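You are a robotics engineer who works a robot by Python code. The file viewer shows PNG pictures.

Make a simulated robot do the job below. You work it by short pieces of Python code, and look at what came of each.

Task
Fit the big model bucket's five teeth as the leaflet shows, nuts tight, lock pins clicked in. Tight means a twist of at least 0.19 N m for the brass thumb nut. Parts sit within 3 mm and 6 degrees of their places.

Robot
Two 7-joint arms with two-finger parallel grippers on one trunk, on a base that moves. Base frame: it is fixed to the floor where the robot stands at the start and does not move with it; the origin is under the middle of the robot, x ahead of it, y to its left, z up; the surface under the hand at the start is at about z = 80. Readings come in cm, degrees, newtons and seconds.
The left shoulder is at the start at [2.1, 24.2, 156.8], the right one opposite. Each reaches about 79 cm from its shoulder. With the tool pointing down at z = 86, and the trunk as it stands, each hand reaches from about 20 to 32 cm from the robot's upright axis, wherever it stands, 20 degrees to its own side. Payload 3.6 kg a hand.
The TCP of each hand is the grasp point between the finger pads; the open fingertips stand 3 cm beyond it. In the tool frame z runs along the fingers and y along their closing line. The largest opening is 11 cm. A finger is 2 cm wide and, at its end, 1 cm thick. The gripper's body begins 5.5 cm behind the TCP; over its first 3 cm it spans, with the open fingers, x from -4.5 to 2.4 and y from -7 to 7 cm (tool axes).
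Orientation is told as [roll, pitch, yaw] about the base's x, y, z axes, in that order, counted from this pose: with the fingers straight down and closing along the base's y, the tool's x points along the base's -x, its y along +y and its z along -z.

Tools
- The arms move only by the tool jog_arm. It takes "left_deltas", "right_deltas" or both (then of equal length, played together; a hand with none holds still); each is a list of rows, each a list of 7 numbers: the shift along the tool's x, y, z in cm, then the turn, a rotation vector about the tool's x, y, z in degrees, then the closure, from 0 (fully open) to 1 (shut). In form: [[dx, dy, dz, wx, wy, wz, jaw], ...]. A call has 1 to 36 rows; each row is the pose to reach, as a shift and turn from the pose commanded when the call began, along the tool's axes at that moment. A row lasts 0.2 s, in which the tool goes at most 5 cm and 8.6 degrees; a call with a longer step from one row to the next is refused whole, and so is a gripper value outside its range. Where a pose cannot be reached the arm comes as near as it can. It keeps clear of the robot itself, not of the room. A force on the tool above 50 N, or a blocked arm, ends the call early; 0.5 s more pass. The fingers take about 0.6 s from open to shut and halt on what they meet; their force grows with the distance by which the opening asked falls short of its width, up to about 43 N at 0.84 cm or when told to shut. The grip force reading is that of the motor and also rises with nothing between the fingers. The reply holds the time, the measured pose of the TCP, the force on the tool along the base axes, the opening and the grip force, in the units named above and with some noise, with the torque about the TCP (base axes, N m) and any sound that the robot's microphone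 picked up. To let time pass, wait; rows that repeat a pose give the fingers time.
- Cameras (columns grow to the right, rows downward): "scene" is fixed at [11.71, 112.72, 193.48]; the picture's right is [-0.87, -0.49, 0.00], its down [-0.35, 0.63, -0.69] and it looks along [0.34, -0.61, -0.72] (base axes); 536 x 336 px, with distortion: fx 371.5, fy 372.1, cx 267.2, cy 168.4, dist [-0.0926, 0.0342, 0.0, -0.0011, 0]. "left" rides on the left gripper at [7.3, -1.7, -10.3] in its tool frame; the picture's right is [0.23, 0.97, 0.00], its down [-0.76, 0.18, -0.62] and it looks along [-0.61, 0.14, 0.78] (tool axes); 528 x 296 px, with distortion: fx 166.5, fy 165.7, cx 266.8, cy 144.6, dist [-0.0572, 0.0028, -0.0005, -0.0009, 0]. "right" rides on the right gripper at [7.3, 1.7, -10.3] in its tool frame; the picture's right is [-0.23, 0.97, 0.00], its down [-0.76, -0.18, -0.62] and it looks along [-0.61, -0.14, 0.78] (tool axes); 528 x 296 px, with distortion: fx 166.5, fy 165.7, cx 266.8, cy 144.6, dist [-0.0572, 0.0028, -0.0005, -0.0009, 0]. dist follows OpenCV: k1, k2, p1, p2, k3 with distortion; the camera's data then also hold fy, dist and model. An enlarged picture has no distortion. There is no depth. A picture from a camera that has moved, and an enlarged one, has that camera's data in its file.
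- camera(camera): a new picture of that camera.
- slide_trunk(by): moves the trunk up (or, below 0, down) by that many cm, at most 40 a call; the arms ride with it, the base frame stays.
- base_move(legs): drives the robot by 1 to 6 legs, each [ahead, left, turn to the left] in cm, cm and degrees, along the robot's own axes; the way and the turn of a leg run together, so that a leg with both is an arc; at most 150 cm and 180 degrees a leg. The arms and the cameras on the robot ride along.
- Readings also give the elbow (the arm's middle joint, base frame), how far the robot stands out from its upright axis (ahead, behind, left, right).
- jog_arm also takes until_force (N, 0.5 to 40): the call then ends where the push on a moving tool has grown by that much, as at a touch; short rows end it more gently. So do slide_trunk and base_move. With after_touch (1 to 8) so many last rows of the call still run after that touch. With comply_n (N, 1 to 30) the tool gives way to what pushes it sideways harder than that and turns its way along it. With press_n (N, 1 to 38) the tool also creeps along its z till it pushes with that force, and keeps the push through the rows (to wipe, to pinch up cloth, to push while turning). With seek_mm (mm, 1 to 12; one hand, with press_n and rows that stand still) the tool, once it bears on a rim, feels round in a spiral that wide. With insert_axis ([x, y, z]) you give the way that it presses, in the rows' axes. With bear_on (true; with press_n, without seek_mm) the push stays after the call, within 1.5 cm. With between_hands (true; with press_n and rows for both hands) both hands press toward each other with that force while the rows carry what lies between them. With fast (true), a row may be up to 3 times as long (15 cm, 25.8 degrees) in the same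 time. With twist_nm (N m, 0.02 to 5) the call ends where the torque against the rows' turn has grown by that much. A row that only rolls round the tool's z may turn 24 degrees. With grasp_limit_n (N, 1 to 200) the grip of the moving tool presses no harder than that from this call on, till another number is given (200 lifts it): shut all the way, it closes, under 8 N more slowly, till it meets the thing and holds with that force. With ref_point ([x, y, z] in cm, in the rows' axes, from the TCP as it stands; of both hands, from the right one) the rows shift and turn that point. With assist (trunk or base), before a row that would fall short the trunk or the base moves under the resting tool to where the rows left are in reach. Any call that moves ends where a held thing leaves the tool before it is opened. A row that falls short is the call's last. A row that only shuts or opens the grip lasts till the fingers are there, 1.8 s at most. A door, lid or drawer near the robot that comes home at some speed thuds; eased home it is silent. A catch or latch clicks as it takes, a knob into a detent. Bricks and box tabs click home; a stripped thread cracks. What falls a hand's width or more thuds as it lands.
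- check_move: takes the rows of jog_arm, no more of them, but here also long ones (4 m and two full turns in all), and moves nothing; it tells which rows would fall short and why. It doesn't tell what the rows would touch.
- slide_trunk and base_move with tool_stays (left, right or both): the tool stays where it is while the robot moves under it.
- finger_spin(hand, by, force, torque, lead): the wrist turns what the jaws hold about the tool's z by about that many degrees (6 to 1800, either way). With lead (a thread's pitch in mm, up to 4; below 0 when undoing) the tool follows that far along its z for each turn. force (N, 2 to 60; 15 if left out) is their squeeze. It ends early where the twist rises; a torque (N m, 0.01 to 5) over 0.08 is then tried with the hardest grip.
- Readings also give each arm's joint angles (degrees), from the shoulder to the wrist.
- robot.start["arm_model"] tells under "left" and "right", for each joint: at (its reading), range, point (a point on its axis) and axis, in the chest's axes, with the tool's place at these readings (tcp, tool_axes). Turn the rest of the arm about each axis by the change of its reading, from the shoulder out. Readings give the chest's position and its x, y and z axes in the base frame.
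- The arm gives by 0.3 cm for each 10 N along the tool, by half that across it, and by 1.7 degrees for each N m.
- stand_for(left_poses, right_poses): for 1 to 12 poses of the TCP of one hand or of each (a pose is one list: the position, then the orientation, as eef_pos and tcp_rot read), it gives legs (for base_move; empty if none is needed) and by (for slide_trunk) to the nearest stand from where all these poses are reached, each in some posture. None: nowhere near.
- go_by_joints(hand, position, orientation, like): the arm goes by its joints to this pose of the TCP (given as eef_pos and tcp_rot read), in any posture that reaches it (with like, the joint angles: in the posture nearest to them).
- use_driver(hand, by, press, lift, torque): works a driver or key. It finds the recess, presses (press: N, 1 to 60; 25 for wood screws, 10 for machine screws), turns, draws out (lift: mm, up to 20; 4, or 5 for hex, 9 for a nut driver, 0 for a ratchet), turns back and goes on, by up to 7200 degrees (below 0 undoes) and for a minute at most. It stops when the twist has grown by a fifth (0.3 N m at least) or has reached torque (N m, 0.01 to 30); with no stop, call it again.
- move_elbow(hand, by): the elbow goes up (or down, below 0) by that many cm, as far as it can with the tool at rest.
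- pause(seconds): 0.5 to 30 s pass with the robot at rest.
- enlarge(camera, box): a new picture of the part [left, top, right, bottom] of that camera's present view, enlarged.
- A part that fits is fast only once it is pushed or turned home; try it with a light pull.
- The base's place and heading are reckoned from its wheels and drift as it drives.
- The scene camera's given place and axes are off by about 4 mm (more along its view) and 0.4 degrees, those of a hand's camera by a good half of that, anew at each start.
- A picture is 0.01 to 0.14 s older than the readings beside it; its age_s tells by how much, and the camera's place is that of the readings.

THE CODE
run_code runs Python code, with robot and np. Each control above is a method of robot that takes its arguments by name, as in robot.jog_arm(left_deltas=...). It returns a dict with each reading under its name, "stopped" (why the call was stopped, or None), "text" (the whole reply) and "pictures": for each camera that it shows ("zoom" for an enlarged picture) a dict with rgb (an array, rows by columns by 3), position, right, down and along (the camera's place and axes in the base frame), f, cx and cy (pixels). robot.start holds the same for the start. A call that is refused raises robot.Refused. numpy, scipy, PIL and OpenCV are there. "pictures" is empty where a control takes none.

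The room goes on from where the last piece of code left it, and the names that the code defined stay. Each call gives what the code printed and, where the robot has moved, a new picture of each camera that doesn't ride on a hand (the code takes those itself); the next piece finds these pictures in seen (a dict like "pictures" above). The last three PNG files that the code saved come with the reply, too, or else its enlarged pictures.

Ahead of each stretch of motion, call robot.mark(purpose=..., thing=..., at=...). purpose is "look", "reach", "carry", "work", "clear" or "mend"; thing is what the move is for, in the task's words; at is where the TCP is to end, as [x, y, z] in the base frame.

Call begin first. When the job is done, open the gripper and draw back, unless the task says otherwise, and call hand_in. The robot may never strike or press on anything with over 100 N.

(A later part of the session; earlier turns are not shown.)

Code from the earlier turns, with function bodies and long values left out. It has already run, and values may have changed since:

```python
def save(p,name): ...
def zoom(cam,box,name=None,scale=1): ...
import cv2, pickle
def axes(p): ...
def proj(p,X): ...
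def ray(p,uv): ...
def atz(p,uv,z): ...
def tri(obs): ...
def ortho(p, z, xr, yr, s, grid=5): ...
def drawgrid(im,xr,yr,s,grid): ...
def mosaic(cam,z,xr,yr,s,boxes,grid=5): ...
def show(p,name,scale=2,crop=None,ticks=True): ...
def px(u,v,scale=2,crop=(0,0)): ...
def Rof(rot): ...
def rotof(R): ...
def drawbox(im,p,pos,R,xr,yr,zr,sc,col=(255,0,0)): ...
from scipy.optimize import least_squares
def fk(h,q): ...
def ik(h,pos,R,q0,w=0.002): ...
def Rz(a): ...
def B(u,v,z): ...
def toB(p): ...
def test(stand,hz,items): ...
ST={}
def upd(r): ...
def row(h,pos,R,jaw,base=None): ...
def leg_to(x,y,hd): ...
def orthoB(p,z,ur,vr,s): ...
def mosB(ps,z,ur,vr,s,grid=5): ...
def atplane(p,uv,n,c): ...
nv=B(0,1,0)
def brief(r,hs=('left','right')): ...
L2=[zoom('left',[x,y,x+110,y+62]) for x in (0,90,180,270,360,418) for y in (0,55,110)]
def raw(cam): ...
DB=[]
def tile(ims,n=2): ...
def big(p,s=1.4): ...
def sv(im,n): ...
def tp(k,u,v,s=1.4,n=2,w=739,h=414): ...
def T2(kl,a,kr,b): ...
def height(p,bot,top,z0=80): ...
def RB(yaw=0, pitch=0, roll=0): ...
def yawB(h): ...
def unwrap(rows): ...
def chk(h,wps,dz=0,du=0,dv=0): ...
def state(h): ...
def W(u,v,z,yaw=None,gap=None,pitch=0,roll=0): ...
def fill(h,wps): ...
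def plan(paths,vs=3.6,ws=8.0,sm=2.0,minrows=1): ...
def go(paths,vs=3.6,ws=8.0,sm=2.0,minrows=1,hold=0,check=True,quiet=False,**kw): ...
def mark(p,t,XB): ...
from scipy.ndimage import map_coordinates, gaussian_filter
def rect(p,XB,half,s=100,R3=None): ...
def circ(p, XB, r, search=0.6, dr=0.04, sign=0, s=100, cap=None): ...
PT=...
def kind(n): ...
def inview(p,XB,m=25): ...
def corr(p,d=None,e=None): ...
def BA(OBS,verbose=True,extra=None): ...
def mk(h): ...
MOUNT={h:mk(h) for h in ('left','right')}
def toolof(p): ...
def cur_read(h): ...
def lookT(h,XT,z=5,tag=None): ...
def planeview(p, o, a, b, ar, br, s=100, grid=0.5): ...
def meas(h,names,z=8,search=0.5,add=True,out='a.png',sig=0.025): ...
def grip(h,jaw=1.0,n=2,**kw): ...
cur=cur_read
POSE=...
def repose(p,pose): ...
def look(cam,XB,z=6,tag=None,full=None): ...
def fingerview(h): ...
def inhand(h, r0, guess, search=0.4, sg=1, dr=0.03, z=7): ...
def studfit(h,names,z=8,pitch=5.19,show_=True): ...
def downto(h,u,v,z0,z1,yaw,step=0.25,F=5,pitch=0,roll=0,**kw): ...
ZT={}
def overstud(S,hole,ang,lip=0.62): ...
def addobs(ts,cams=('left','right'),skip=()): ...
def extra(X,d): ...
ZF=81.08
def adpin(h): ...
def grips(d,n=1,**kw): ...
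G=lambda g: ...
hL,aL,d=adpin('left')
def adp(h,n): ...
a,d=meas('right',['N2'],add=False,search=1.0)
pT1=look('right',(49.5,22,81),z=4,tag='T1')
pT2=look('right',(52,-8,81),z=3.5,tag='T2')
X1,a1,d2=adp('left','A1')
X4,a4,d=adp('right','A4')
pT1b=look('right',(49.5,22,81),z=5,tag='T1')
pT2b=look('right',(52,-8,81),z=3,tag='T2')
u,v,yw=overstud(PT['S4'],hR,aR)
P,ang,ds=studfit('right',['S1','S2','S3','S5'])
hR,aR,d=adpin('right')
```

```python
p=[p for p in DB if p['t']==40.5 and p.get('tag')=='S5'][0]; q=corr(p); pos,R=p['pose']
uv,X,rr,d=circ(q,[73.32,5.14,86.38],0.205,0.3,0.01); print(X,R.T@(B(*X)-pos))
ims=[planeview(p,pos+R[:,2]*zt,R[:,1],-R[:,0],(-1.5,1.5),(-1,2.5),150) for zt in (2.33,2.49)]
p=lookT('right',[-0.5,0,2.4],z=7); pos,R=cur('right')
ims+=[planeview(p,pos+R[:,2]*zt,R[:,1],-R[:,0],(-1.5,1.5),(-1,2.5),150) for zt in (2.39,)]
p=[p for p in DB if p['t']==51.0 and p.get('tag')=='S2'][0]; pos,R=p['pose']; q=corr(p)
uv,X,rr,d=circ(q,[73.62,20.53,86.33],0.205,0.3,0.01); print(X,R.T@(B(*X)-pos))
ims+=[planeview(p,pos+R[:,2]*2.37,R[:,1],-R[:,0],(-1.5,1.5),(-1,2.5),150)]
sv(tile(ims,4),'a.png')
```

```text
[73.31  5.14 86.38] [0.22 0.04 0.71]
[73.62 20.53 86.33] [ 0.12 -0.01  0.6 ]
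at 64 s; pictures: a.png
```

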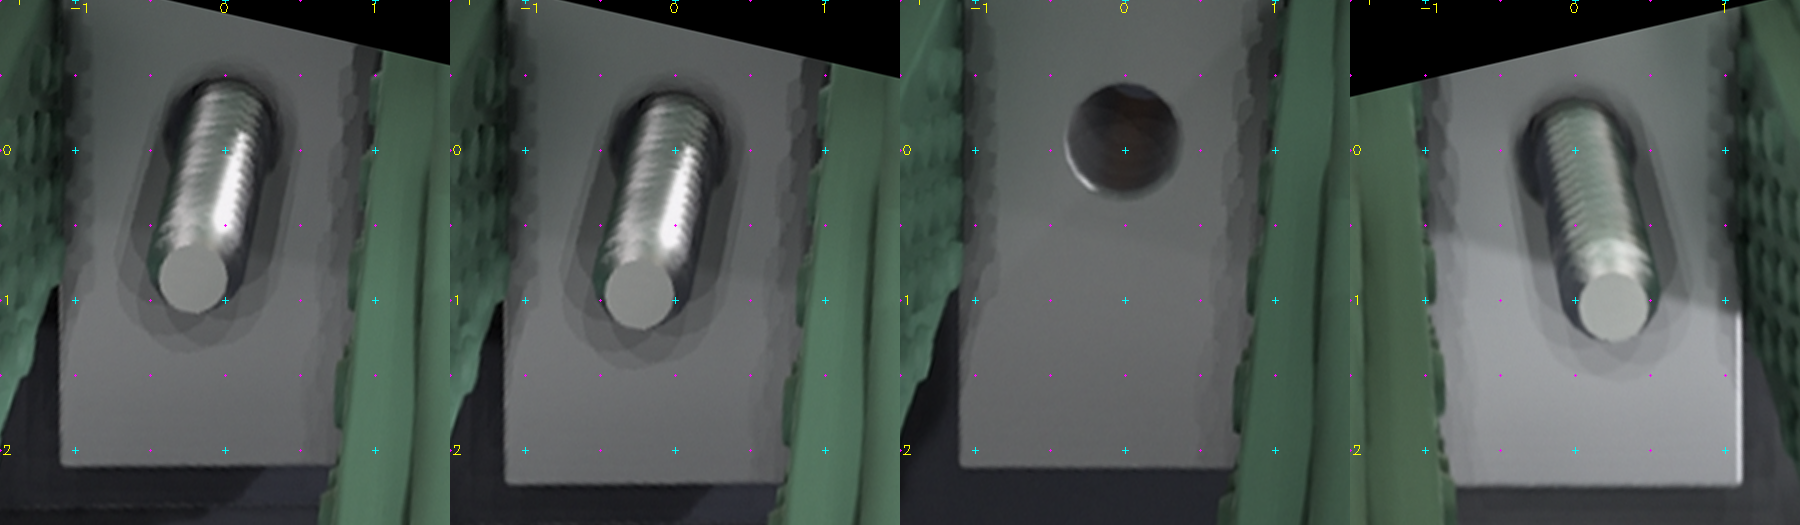

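```python
r=downto('right',73.51,10.27,90.35,86.9,-0.7)
sv(big(lookT('right',[1.5,0,3],z=2.5),2),'b.png')
P,ang,ds=studfit('right',['S2','S3','S4','S5']); print(P[4])
a,d=meas('right',['N3'],add=False); PT['N3']=a['N3'].tolist()
```

```text
t 67.5 stopped stopped in row 16 (right hand): the force on the tool changed by as much as was asked; the commanded pose now lies on the row's line, as far along as the tool got | chest [ 26.21  17.   123.55] right joints allow a turn about the tool's z of: [0.0, -340.0] stopped in row 16 (right hand): the force on the tool changed by as much as was asked; the commanded pose now lies on the row's line, as far along as the tool got
  right B [73.53 10.24 87.13] rot [0.2, 0.1, -12.1] F(B) [-1.9  -0.69 -0.2 ] T(B) [-0.03  0.01  0.04] open 2.08 grip 42.8 
     q [38.6, -15.7, -12.0, 73.8, 119.5, 140.0, 143.2] elbow [ 46.56   1.59 100.  ]
studs [73.41 15.39 86.38  0.78] res 0.006
[73.34 10.2  86.38]
right N3 [74.33 -4.73 81.82] diff [-0.22  0.03  0.  ] r 1.225
at 67 s; pictures: scene, b.png
```

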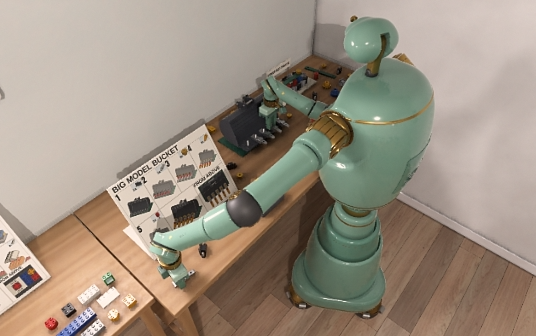

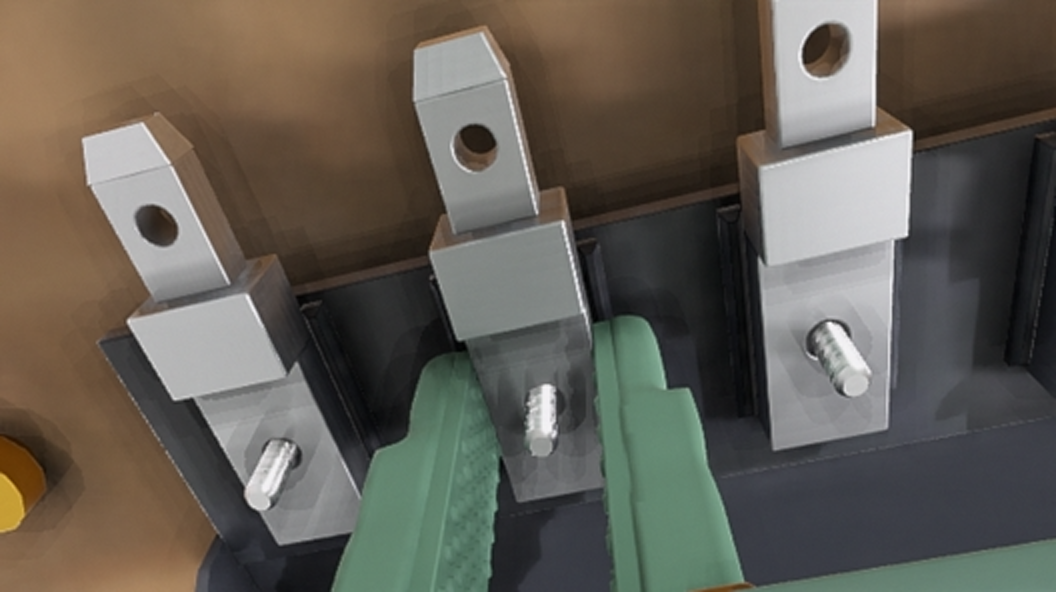

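```python
def poly12(p,XB,search=0.5,s=100,r0=1.19,mask=None):
    half=r0+search+0.3; im=rect(p,XB,half,s); c=(im.shape[0]-1)/2
    g=np.log(im+12); gy=gaussian_filter(g,(1.5,1.5,0),order=(1,0,0)); gx=gaussian_filter(g,(1.5,1.5,0),order=(0,1,0))
    k=np.repeat(np.arange(12),5)*np.pi/6; t=np.tile(np.linspace(-.22,.22,5),12)
    def pts(x):
        a=k+x[3]; du=x[0]+x[2]*(np.cos(a)-t*np.sin(a)); dv=x[1]+x[2]*(np.sin(a)+t*np.cos(a)); return c-dv*s,c-du*s,-np.sin(a),-np.cos(a)
    def sc(x):
        xs,ys,nx,ny=pts(x); Gd=np.stack([map_coordinates(gx[...,j],[ys,xs],order=1)*nx+map_coordinates(gy[...,j],[ys,xs],order=1)*ny for j in range(3)],-1)
        return -np.sqrt(np.linalg.norm(Gd,axis=-1)+1e-4).mean()
    _,X0,rr,_=circ(p,XB,0.31,search,0.02,0); d0=X0-np.asarray(XB)
    from scipy.optimize import minimize
    best=min((minimize(sc,[d0[0],d0[1],r0,np.radians(a)],method='Nelder-Mead',options=dict(initial_simplex=np.array([d0[0],d0[1],r0,np.radians(a)])+np.r_[np.zeros((1,4)),np.diag([.04,.04,.03,.08])],xatol=1e-3,fatol=1e-5)) for a in (0,10,20)),key=lambda o:o.fun).x
    d=np.clip(im,0,255).astype(np.uint8).copy(); xs,ys,_,_=pts(best)
    for x,y in zip(xs,ys): cv2.circle(d,(int(round(x)),int(round(y))),1,(255,0,0),-1)
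    cv2.circle(d,(int(round(c-d0[1]*s)),int(round(c-d0[0]*s))),int(rr*s),(0,0,255),1)
    return np.asarray(XB,float)+[best[0],best[1],0],best[2],np.degrees(best[3])%30,X0,cv2.resize(d,(300,300))
p=look('right',PT['N3'],z=7); X,ap,ph,Xh,d=poly12(corr(p),PT['N3']); print(X,ap,ph,Xh)
mark('reach','tooth adapter',(48.8,87.5,83.45))
r=grips({'left':1.0,'right':G(3.2)})
hL,aL,dd=adpin('left'); u,v,yw=overstud(PT['S1'],hL,aL)
mark('carry','tooth adapter onto the left-most stud',(u,v,87.1))
yN=ph+30*round((45-ph)/30); print('yaw for nut',yN)
r=go({'left':[W(48.9,87,88.5,74),W(55,44,92.5,28),W(70,28.5,91.6,4),W(u,v,90.7,yw)],'right':[W(73.5,10.25,91.5,1,3.2),W(73.8,6,92.5,14,3.6),W(X[0],X[1],90,yN,4.2)]},hold=1)
P,ang,ds=studfit('left',['S2','S3','S4','S5']); hL,aL,dd=adpin('left'); print(P[1])
p=look('right',PT['N3'],z=7); X,ap,ph,Xh,d2=poly12(corr(p),PT['N3']); print(X,ap,ph,Xh)
sv(tile(ds+dd+[d,d2],4),'a.png'); sv(tile([big(raw('left')),big(raw('right'))]),'b.png')
```

```text
[74.32 -4.72 81.82] 1.210873759999055 1.6978866992173396 [74.32 -4.73 81.82]
t 68.2 stopped None | chest [ 26.22  17.03 123.55] left joints allow a turn about the tool's z of: [230.0, -110.0] right joints allow a turn about the tool's z of: [0.0, -340.0]
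  left B [48.79 87.51 83.56] rot [0.0, 0.1, 67.5] F(B) [0.16 0.75 0.6 ] T(B) [-0.01 -0.01  0.03] open 2.08 grip 42.8 
     q [24.5, 86.3, -60.6, 60.6, 126.9, -61.1, 61.2] elbow [ 31.12  71.91 119.32]
  right B [73.49 10.21 87.09] rot [0.1, 0.1, -12.0] F(B) [0.94 0.39 0.7 ] T(B) [-0.    0.01  0.02] open 3.19 grip 0.1 
     q [38.5, -15.6, -12.0, 73.9, 119.4, 140.1, 143.1] elbow [46.57  1.89 99.69]
in hand [ 0.01 -0.01  2.48] ang 0.27 len 4.594
yaw for nut 31.69788669921734
24 rows t 73.4 stopped None | chest [ 26.23  16.99 123.56] left joints allow a turn about the tool's z of: [260.0, -80.0] right joints allow a turn about the tool's z of: [100.0, -290.0]
  left B [73.69 25.79 90.61] rot [-0.3, 0.0, -11.6] F(B) [ 0.08  0.12 -0.6 ] T(B) [0.02 0.   0.01] open 2.08 grip 42.7 
     q [58.9, 14.2, -57.2, 79.6, 94.5, -126.1, 94.6] elbow [ 53.8   46.63 105.78]
  right B [74.39 -4.63 90.09] rot [0.1, -0.1, 20.3] F(B) [0.06 0.73 0.8 ] T(B) [ 0.01 -0.02  0.04] open 4.18 grip 0.1 
     q [40.0, 8.9, -15.0, 84.9, 131.5, 154.7, 98.2] elbow [ 47.63 -10.91  99.37]
studs [73.68 15.43 86.39  0.63] res 0.006
in hand [ 0.05 -0.02  2.48] ang 0.5 len 4.595
[73.79 25.81 86.39]
[74.5  -4.78 81.82] 1.2154400133477932 2.2207578634461833 [74.5  -4.78 81.82]
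at 73 s; pictures: scene, a.png, b.png
```

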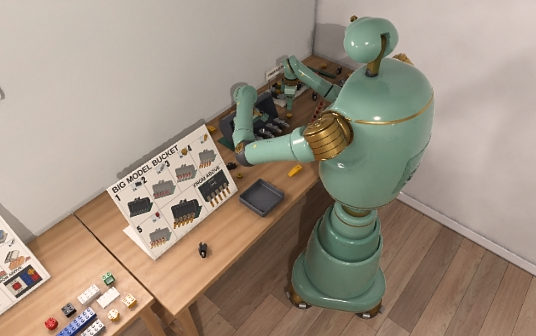

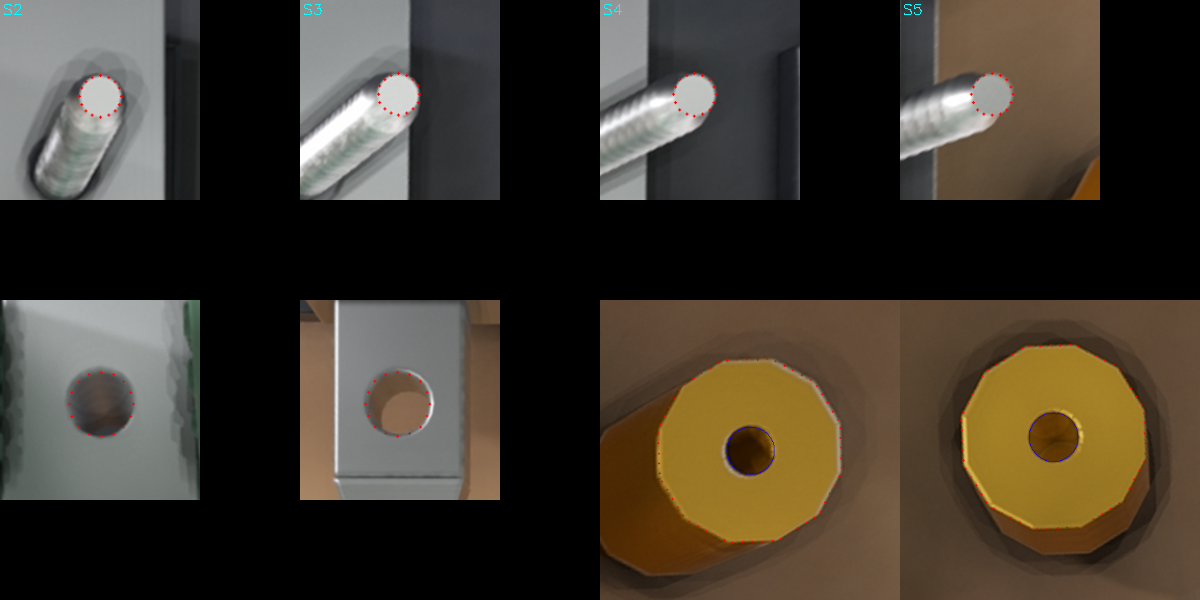

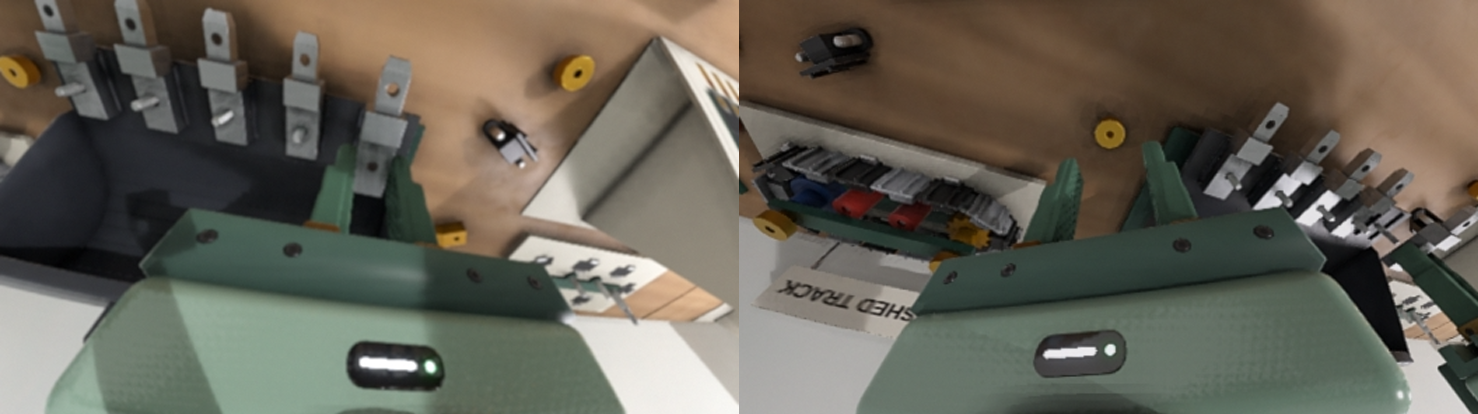

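```python
r=downto('left',73.84,25.83,90.35,87.0,-0.25)
sv(big(lookT('left',[1.5,0,3],z=2.5),2),'b.png')
P,ang,ds=studfit('left',['S1','S2','S3','S4']); print(P[1])
p=look('left',PT['N1'],z=6); X1n,ap,ph1,Xh,d2=poly12(corr(p),[*PT['N1'][:2],81.82]); print(X1n,ap,ph1,Xh); sv(tile([big(p),d2]),'a.png')
```

```text
t 76.6 stopped None | chest [ 26.22  16.98 123.57] left joints allow a turn about the tool's z of: [260.0, -80.0]
  left B [73.97 25.86 87.18] rot [0.4, 0.0, -11.6] F(B) [ 0.75 -0.16  2.3 ] T(B) [-0.02  0.04  0.01] open 2.08 grip 43.2 
     q [56.3, 12.7, -57.6, 75.0, 87.5, -120.1, 88.6] elbow [ 52.76  45.73 104.47]
studs [73.76 15.47 86.37  0.65] res 0.003
[73.88 25.85 86.37]
[65.78 39.91 81.82] 1.1791097489433424 9.901577955975442 [65.79 39.95 81.82]
at 77 s; pictures: scene, b.png, a.png
```

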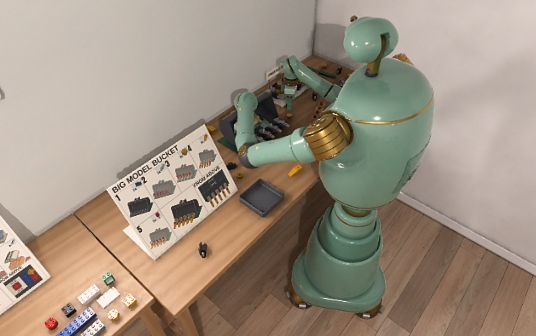

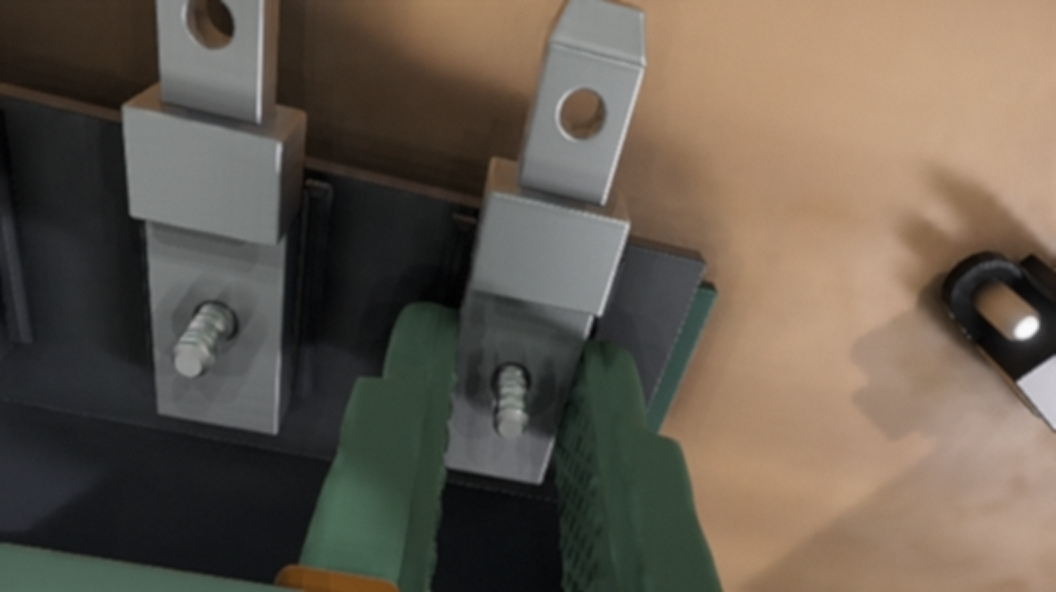

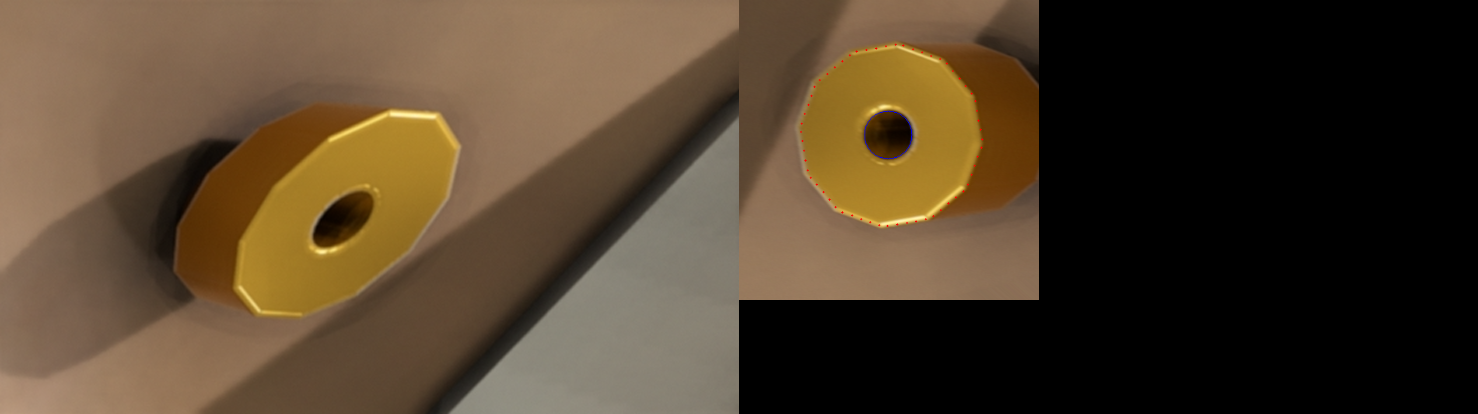

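```python
pl=look('left',(65,46,86),z=2.2); sv(big(pl,2),'a.png')
P=zoom('scene',[215,75,335,150]); im=cv2.resize(P['rgb'].astype(np.uint8),None,fx=3,fy=3,interpolation=cv2.INTER_CUBIC); sv(im,'b.png'); Pscene=P
P0=repose(L2[10],POSE[('left',2)]); 
cands=[repose(p,POSE[('left',2)]) for p in L2]; P0=max(cands,key=lambda p:-np.linalg.norm(proj(p,B(63,46,83))-[264,148])); sv(big(P0,2),'c.png')
```

```text
at 77 s; pictures: a.png, b.png, c.png
```

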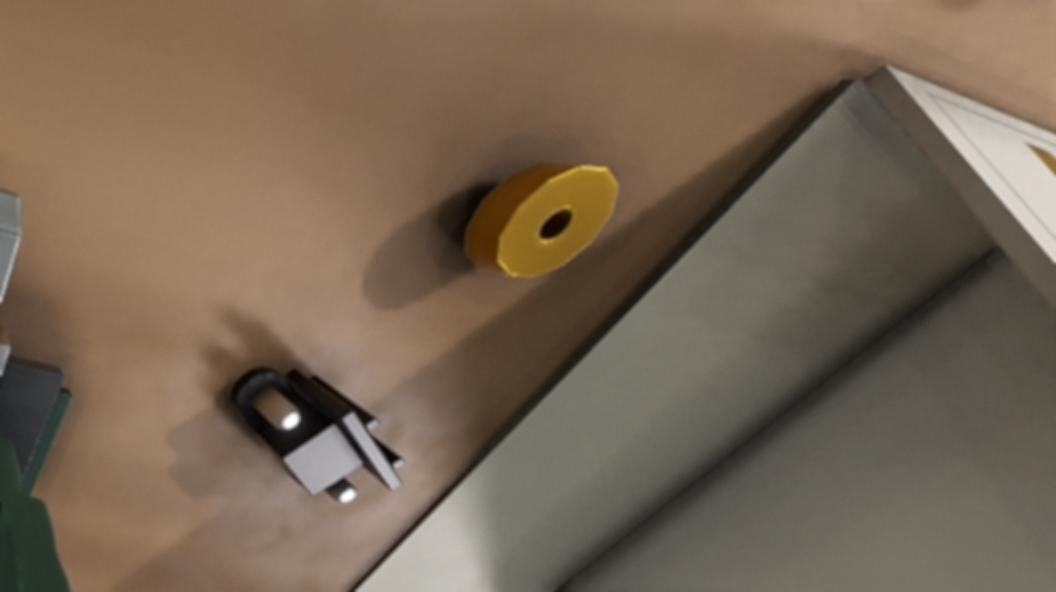

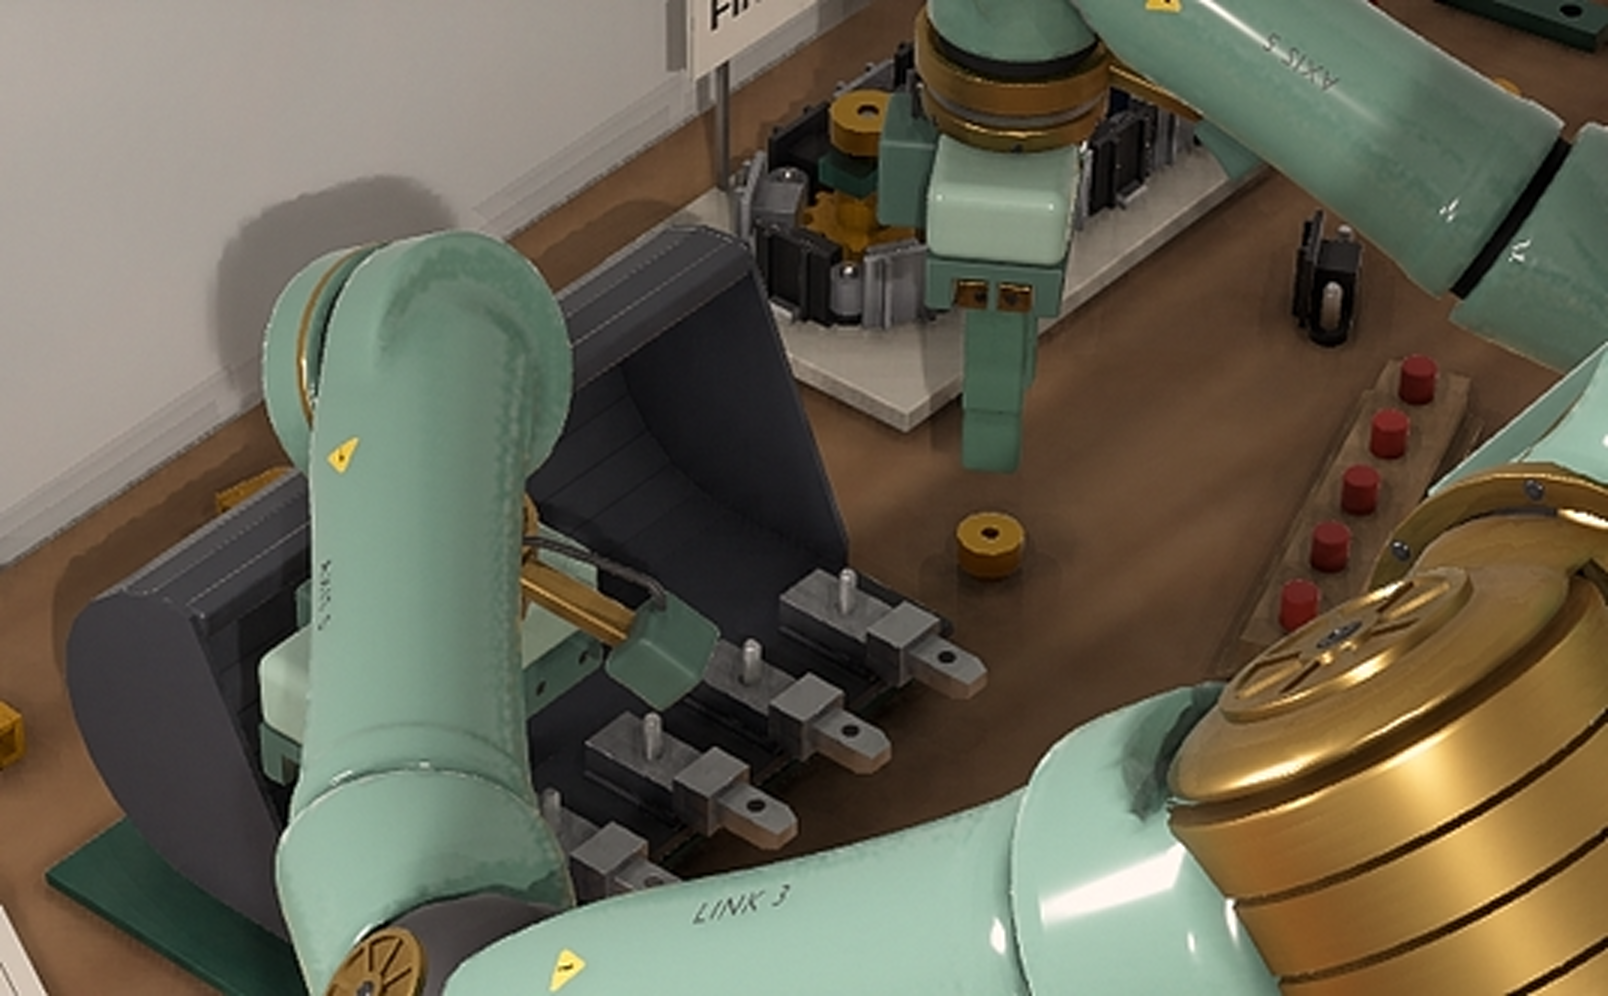

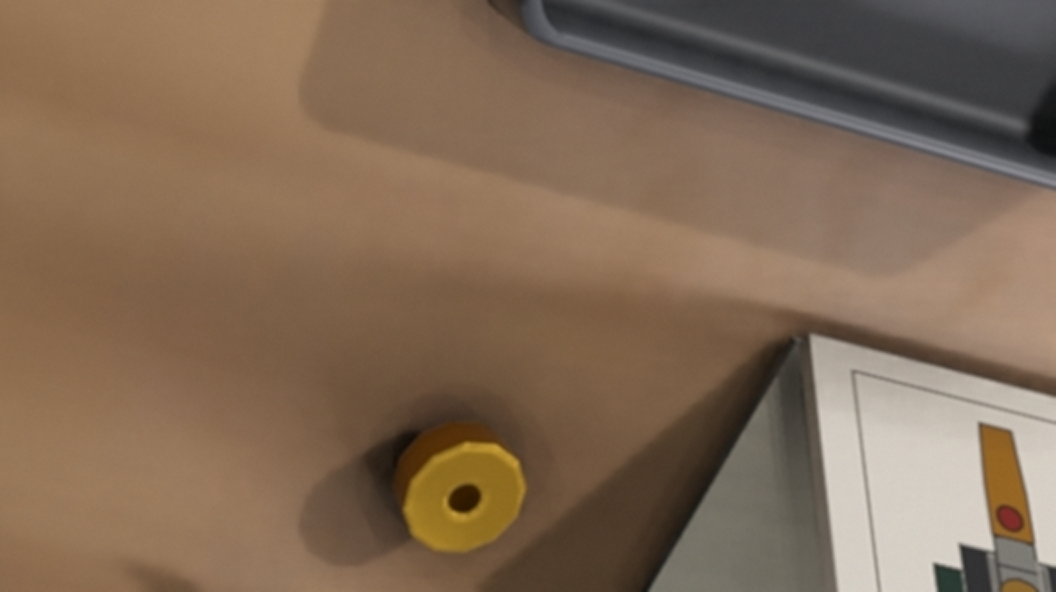

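```python
q1=corr(pl); q0=corr(P0)
X,e=tri([(q1,px(887,67)),(q0,px(811,334))]); print('corner',toB(X),e); vL=toB(X)[1]
print('base edge',toB(atz(q1,px(848,81),80.2)),toB(atz(q1,px(355,590),80.2)))
print('board edge',toB(atplane(q1,px(1055,263),nv,vL)),toB(atplane(q0,px(836,590),nv,vL)))
for a in [(520,298),(598,468)]: print('scene',toB(atplane(seen['scene'],((a[0])/2.5,(a[1])/2.5),nv,vL+0.6)))
# hand parts in tool axes from the scene picture (right hand, seen along its y)
pos,R=cur('right'); tip=(992,470); 
def tl(a,y): 
    X=atplane(Pscene,px(*a,3),R[:,1],R[:,1]@(pos+R[:,1]*y)); return R.T@(X-pos)
t0=tl(tip,3.1); print('tip',t0)
for n,a,y in [('body low L',(927,308),5.3),('body low R',(1062,318),5.3),('body top L',(930,190),5),('box low',(880,222),2),('box top',(882,140),2),('ring L',(917,45),0),('ring R',(1110,65),0)]:
    print(n,tl(a,y)-t0+[0,3.1,3])
pos,R=cur('left')
for n,a in dict(low=(672,710),out=(718,635),top=(675,594),inn=(607,668)).items(): print('cam',n,tl(a,-1.7), 'optical centre px',(proj(Pscene,pos+R@MOUNT['left'][0])+.5)*3)
print('right tip px',(proj(Pscene,cur('right')[0]+cur('right')[1]@[0,3.1,3])+.5)*3)
```

```text
corner [61.3  46.03 80.34] [0.033, 0.033]
base edge [61.66 45.65 80.2 ] [78.74 45.63 80.2 ]
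board edge [64.41 46.03 85.73] [64.35 46.03 85.41]
scene [ 74.27  46.63 109.61]
scene [60.74 46.63 82.5 ]
tip [-0.97  3.1   3.71]
body low L [-2.37  5.3  -5.25]
body low R [ 2.29  5.3  -5.36]
body top L [-2.47  5.   -9.83]
box low [-4.47  2.   -6.32]
box top [-4.49  2.   -9.64]
ring L [ -3.63   0.   -12.23]
ring R [  3.     0.   -12.11]
cam low [ 7.37 -1.7  -8.12] optical centre px [672.37 654.5 ]
cam out [  9.23  -1.7  -12.07] optical centre px [672.37 654.5 ]
cam top [  7.49  -1.7  -12.74] optical centre px [672.37 654.5 ]
cam inn [ 4.66 -1.7  -8.34] optical centre px [672.37 654.5 ]
right tip px [1020.45  457.07]
at 77 s; pictures: none, as the robot has not moved
```

```python
mark('clear','tooth adapter on the left-most stud',(73.9,25.9,91))
r=grip('left',G(3.2),1)
mark('reach','brass thumb nuts',(74.5,-4.8,83.9))
r=go({'left':[W(73.9,25.85,91.3,1,3.2),W(71,29,92,14,3.6),W(65.7,39.9,90,39.9,4.0)],'right':[W(74.5,-4.78,87,32.1,4.0),W(74.5,-4.78,83.95,None,3.6)]},hold=1)
ZN=81.82
def nut(h,n,z=7):
    p=look(h,PT[n],z=z); X,ap,ph,Xh,d=poly12(corr(p),[*PT[n][:2],ZN]); pos,R=cur(h); print(n,X,'apothem',round(ap,3),'phase',round(ph,1),'hole',Xh,'in tool',R.T@(B(*X)-pos)); PT[n]=X.tolist(); return X,ph,d
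XL,phL,d1=nut('left','N1'); XR,phR,d2=nut('right','N3',6)
sv(tile([d1,d2]),'a.png'); sv(tile([big(raw('left')),big(raw('right'))]),'b.png')
```

```text
t 77.3 stopped None | chest [ 26.23  16.98 123.56] left joints allow a turn about the tool's z of: [260.0, -80.0]
  left B [73.82 25.86 87.02] rot [0.4, 0.0, -11.6] F(B) [-0.69  0.37  0.7 ] T(B) [-0.02 -0.   -0.05] open 3.19 grip 0.0 
     q [56.2, 12.7, -57.6, 75.0, 87.4, -119.9, 88.5] elbow [ 53.12  45.91 104.6 ]
10 rows t 79.9 stopped None | chest [ 26.21  16.99 123.6 ] left joints allow a turn about the tool's z of: [310.0, -40.0] right joints allow a turn about the tool's z of: [80.0, -290.0]
  left B [65.53 39.92 89.9 ] rot [-0.1, 0.4, 28.3] F(B) [-0.49 -0.1  -0.2 ] T(B) [0.01 0.02 0.  ] open 3.98 grip 0.1 
     q [47.6, 42.9, -53.6, 107.8, 100.2, -122.2, 133.0] elbow [ 45.63  60.79 106.51]
  right B [74.3  -4.85 83.82] rot [-0.2, 0.2, 20.9] F(B) [ 0.2   0.04 -0.2 ] T(B) [-0.    0.02  0.01] open 3.67 grip 0.1 
     q [35.4, 1.5, -6.4, 77.3, 134.0, 135.0, 103.7] elbow [45.84 -7.57 97.63]
N1 [65.56 40.01 81.82] apothem 1.202 phase 10.1 hole [65.56 40.01 81.82] in tool [-0.14  0.06  8.08]
N3 [74.26 -4.94 81.82] apothem 1.204 phase 2.0 hole [74.25 -4.94 81.82] in tool [ 0.08 -0.04  2.  ]
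at 80 s; pictures: scene, a.png, b.png
```

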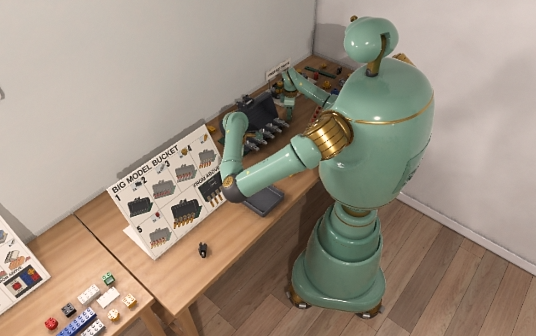

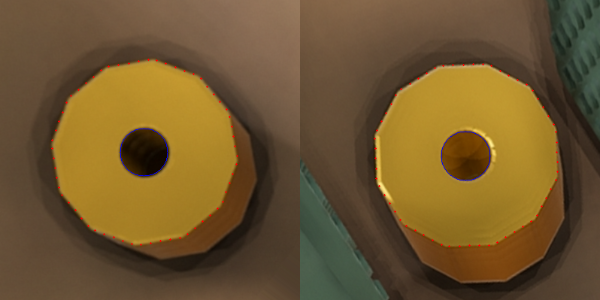

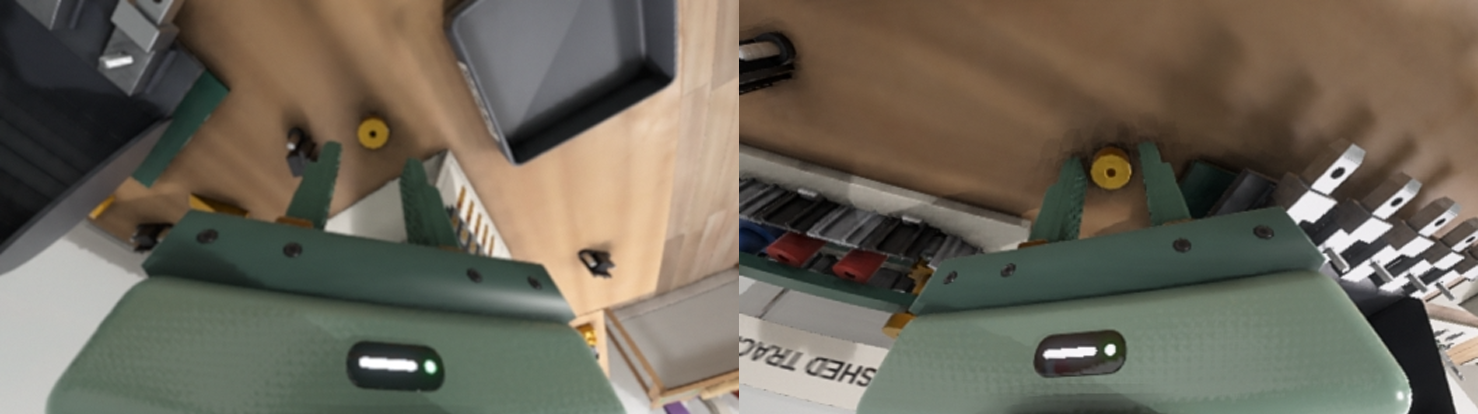

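```python
def nutin(h,zt):
    pos,R=cur(h); XB=toB(pos+R@np.array([0,0,zt])); p=look(h,XB,z=7); q=corr(p)
    X,ap,ph,Xh,d=poly12(q,XB,0.4); a=R.T@(B(*X)-pos); b=R.T@(B(*Xh)-pos); print('nut in hand',a,'hole',b,'apothem',round(ap,3)); return a,d
def stud(h,n,zs=86.42):
    p=look(h,PT[n],z=8,tag=n); uv,X,rr,d=circ(corr(p),[*PT[n][:2],zs],0.205,0.5,0.01); pos,R=cur(h); print(n,X,'r',round(rr,3),'in tool',R.T@(B(*X)-pos)); return X,d
r=grip('right',1.0,1); ZT['right']=cur('right')[0][2]-ZN
nR,d0=nutin('right',ZT['right'])
mark('carry','brass thumb nut onto the right-most stud',(73.45,5.1,90))
r=go({'right':[W(74.3,-4.8,89,36),W(73.8,1,93.6,54),W(73.45,5.1,93.4,62)]},hold=1)
nR,d1=nutin('right',ZT['right']); S,d2=stud('right','S5'); sv(tile([d0,d1,d2],3),'a.png'); sv(big(lookT('right',[0,0,4],z=2.5),2),'b.png')
```

```text
t 80.4 stopped None | chest [ 26.23  17.01 123.66] right joints allow a turn about the tool's z of: [80.0, -290.0]
  right B [74.39 -4.84 83.87] rot [-0.2, 0.2, 20.9] F(B) [-0.98 -0.2   0.9 ] T(B) [-0.02  0.01  0.02] open 2.24 grip 42.4 
     q [35.5, 1.6, -6.4, 77.3, 134.0, 135.1, 103.6] elbow [46.29 -7.77 97.58]
nut in hand [ 0.01 -0.01  2.05] hole [ 0.02 -0.    2.05] apothem 1.203
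8 rows t 82.4 stopped None | chest [ 26.27  17.01 123.62] right joints allow a turn about the tool's z of: [90.0, -270.0]
  right B [73.58  5.04 93.38] rot [0.0, 0.0, 50.5] F(B) [-0.16  0.78 -0.3 ] T(B) [-0.05 -0.01 -0.03] open 2.24 grip 42.7 
     q [47.6, 6.5, -31.6, 85.3, 137.1, 160.6, 82.1] elbow [ 50.41  -8.88 101.97]
nut in hand [ 0.01 -0.    2.05] hole [0.02 0.   2.05] apothem 1.204
S5 [73.49  4.83 86.42] r 0.195 in tool [ 0.22 -0.02  6.96]
at 82 s; pictures: scene, a.png, b.png
```

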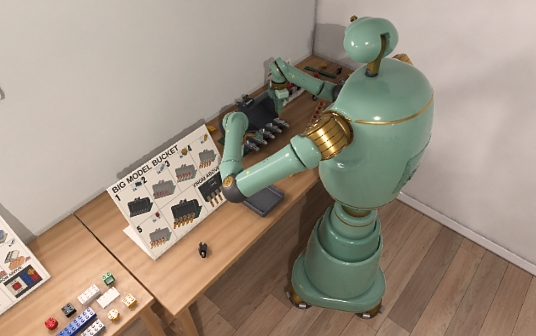

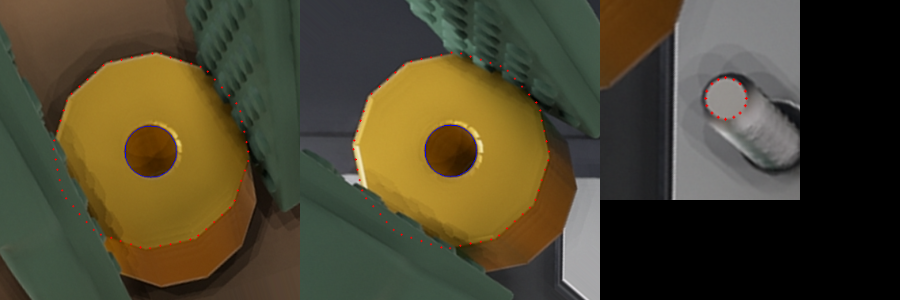

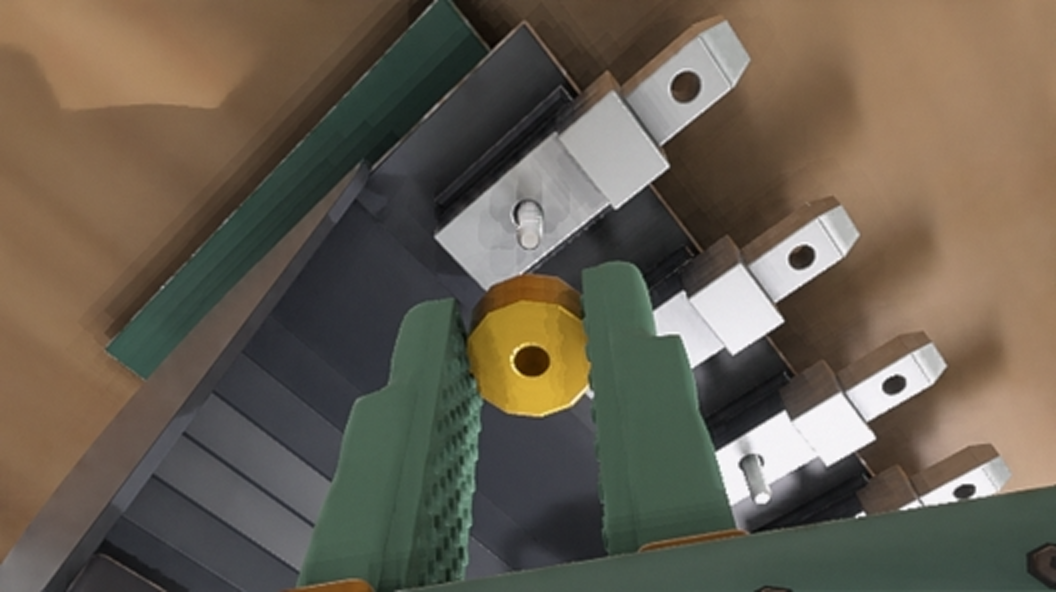

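```python
P,ang,ds=studfit('right',['S3','S5']); print(P[5]); sv(tile(ds),'a.png')
P2,ang,ds=studfit('right',['S3','S5'],pitch=5.22); print(P2[5])
```

```text
studs [73.61 15.2  86.45  0.69] res 0.001
[73.48  4.82 86.45]
studs [73.64 15.29 86.35  0.69] res 0.001
[73.51  4.85 86.35]
at 82 s; pictures: a.png
```

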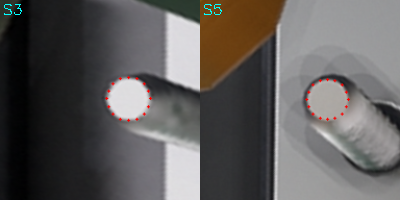

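```python
ZA=84.75
def nosept(k): 
    S=np.array(PT['S%d'%k]); return np.array([S[0]-4.6,S[1]+0.05,ZA])
def feats(h,lst,search=0.5):
    # lst: (X,r,sign)
    full=raw(h); out=[]; ds=[]
    for X,r_,sg in lst:
        p=look(h,X,z=8,full=full); q=corr(p); uv,Xm,rr,d=circ(q,X,r_,search,0.012,sg); out.append((Xm,r_,sg,q,uv)); ds.append(d)
    return out,ds
def drift(h,F0):
    F1,ds=feats(h,[(f[0],f[1],f[2]) for f in F0],0.35)
    def f(x):
        r=[]
        for a,b in zip(F0,F1):
            o,d=ray(b[3],b[4]); c=B(*(a[0]+x))-o; r+=list((c-d*(c@d))/0.015)
        return np.r_[r,x[2]/0.1]
    s=least_squares(f,np.zeros(3),loss='soft_l1'); print('drift',s.x,'res',(np.abs(s.fun[:-1]).max()*0.015).round(3)); return s.x,ds
F0,ds0=feats('right',[(nosept(5),0.335,0),(nosept(4),0.335,0),(nosept(3),0.335,0),([*PT['S3'][:2],86.42],0.2,0)]); print([f[0] for f in F0])
r=go({'right':[W(73.50,4.85,90.7,62)]},vs=1.0,sm=2,hold=1)
dd,ds=drift('right',F0); sv(tile(ds0+ds,4),'a.png')
```

```text
[array([68.98,  4.96, 84.75]), array([69.06, 10.29, 84.75]), array([69.01, 15.49, 84.75]), array([73.62, 15.23, 86.42])]
6 rows t 84.4 stopped None | chest [ 26.25  16.99 123.4 ] right joints allow a turn about the tool's z of: [110.0, -270.0]
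  right B [73.43  4.84 90.83] rot [0.0, 0.0, 50.5] F(B) [ 0.9  -0.43 -0.4 ] T(B) [-0.02  0.01 -0.01] open 2.24 grip 42.7 
     q [43.9, 4.5, -28.5, 83.8, 137.8, 153.3, 84.4] elbow [ 49.46  -7.99 100.05]
drift [-0.07 -0.02  0.18] res 0.331
at 84 s; pictures: scene, a.png
```

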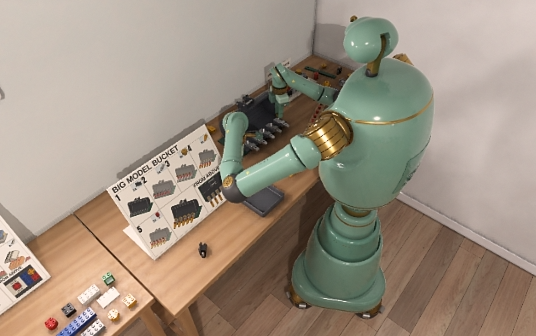

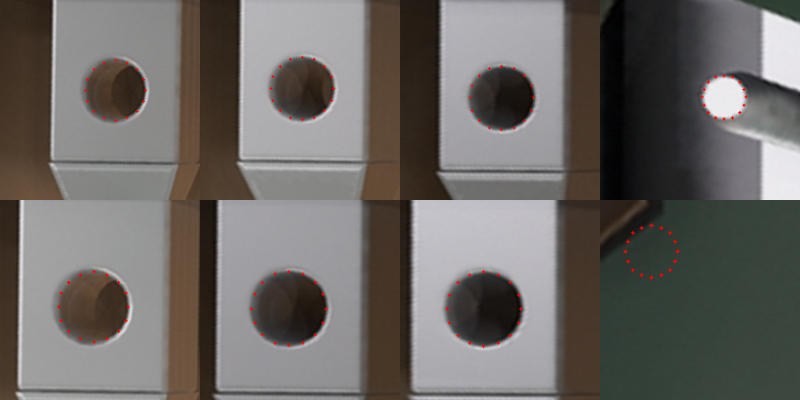

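```python
def jog(h,rows,**kw):
    r=upd(robot.jog_arm(**{h+'_deltas':[list(map(float,x)) for x in rows]},**kw)); brief(r,[h]); return r
r=jog('right',[[0,0,0.12*k,0,0,0,1] for k in range(1,19)],until_force=4)
nR,d1=nutin('right',ZT['right']); dd,ds=drift('right',F0[:3]); sv(big(lookT('right',[0,0,3],z=3.5),2),'b.png')
```

```text
t 88.0 stopped stopped in row 16 (right hand): the force on the tool changed by as much as was asked; the commanded pose now lies on the row's line, as far along as the tool got | chest [ 26.26  17.02 123.4 ] right joints allow a turn about the tool's z of: [110.0, -270.0] stopped in row 16 (right hand): the force on the tool changed by as much as was asked; the commanded pose now lies on the row's line, as far along as the tool got
  right B [73.3   4.92 89.21] rot [0.0, 0.0, 50.5] F(B) [ 1.28  2.29 -1.6 ] T(B) [ 0.01 -0.07  0.  ] open 2.21 grip 43.0 
     q [41.6, 2.5, -25.9, 82.4, 137.1, 149.0, 84.9] elbow [48.74 -7.46 99.42]
nut in hand [0.01 0.01 2.05] hole [0.01 0.01 2.05] apothem 1.201
drift [-0.19  0.12  0.17] res 0.004
at 88 s; pictures: scene, b.png
```

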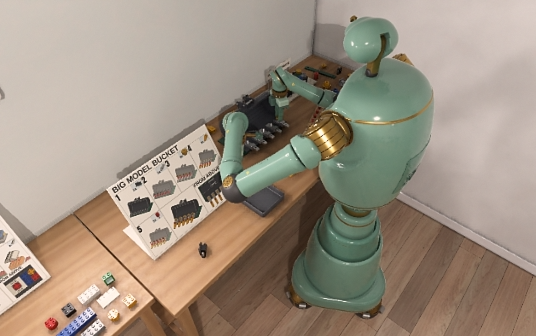

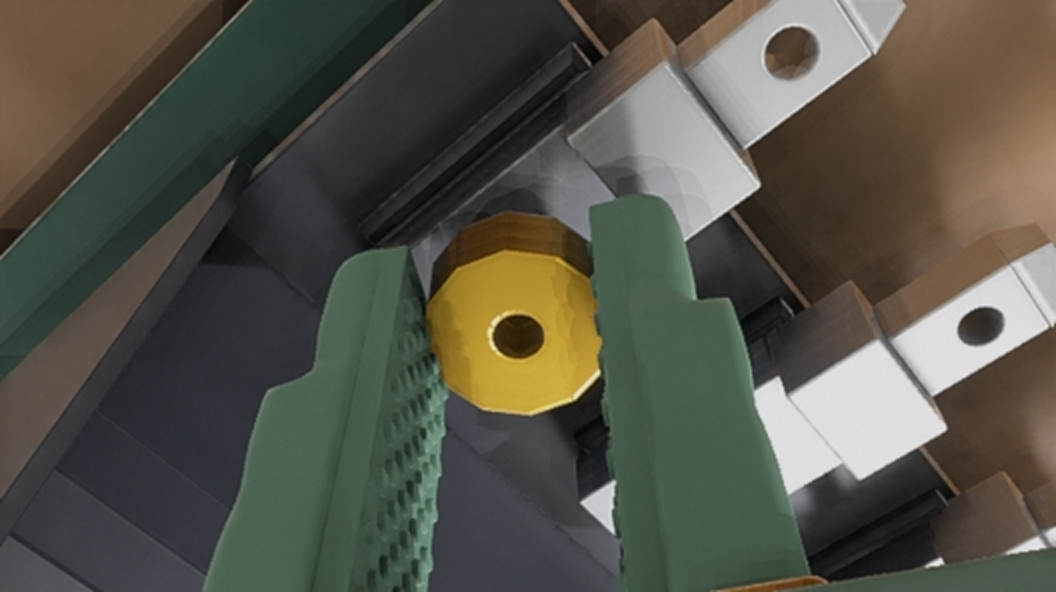

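```python
mark('work','brass thumb nut on the right-most stud',(73.4,5.0,88.7))
t0=ST['t']; r=upd(robot.finger_spin(hand='right',by=180,force=15,torque=0.26,lead=1.0)); brief(r,['right']); print(ST['t']-t0)
nR,d1=nutin('right',ZT['right']); sv(big(lookT('right',[0,0,3],z=3.5),2),'b.png')
```

```text
t 103.7 stopped None | chest [ 26.26  16.99 123.36] fingers rolled: 180.0 strokes: 3
  right B [73.37  4.96 89.16] rot [0.2, 0.0, -7.9] F(B) [-0.22  0.57 -0.6 ] T(B) [-0.02  0.02  0.01] open 3.61 grip 0.1 
     q [37.0, -15.0, -4.1, 82.4, 104.9, 152.2, 119.5] elbow [46.2   1.03 98.86]
15.700000000000003
nut in hand [0.17 0.1  2.05] hole [0.17 0.11 2.05] apothem 1.193
at 104 s; pictures: scene, b.png
```

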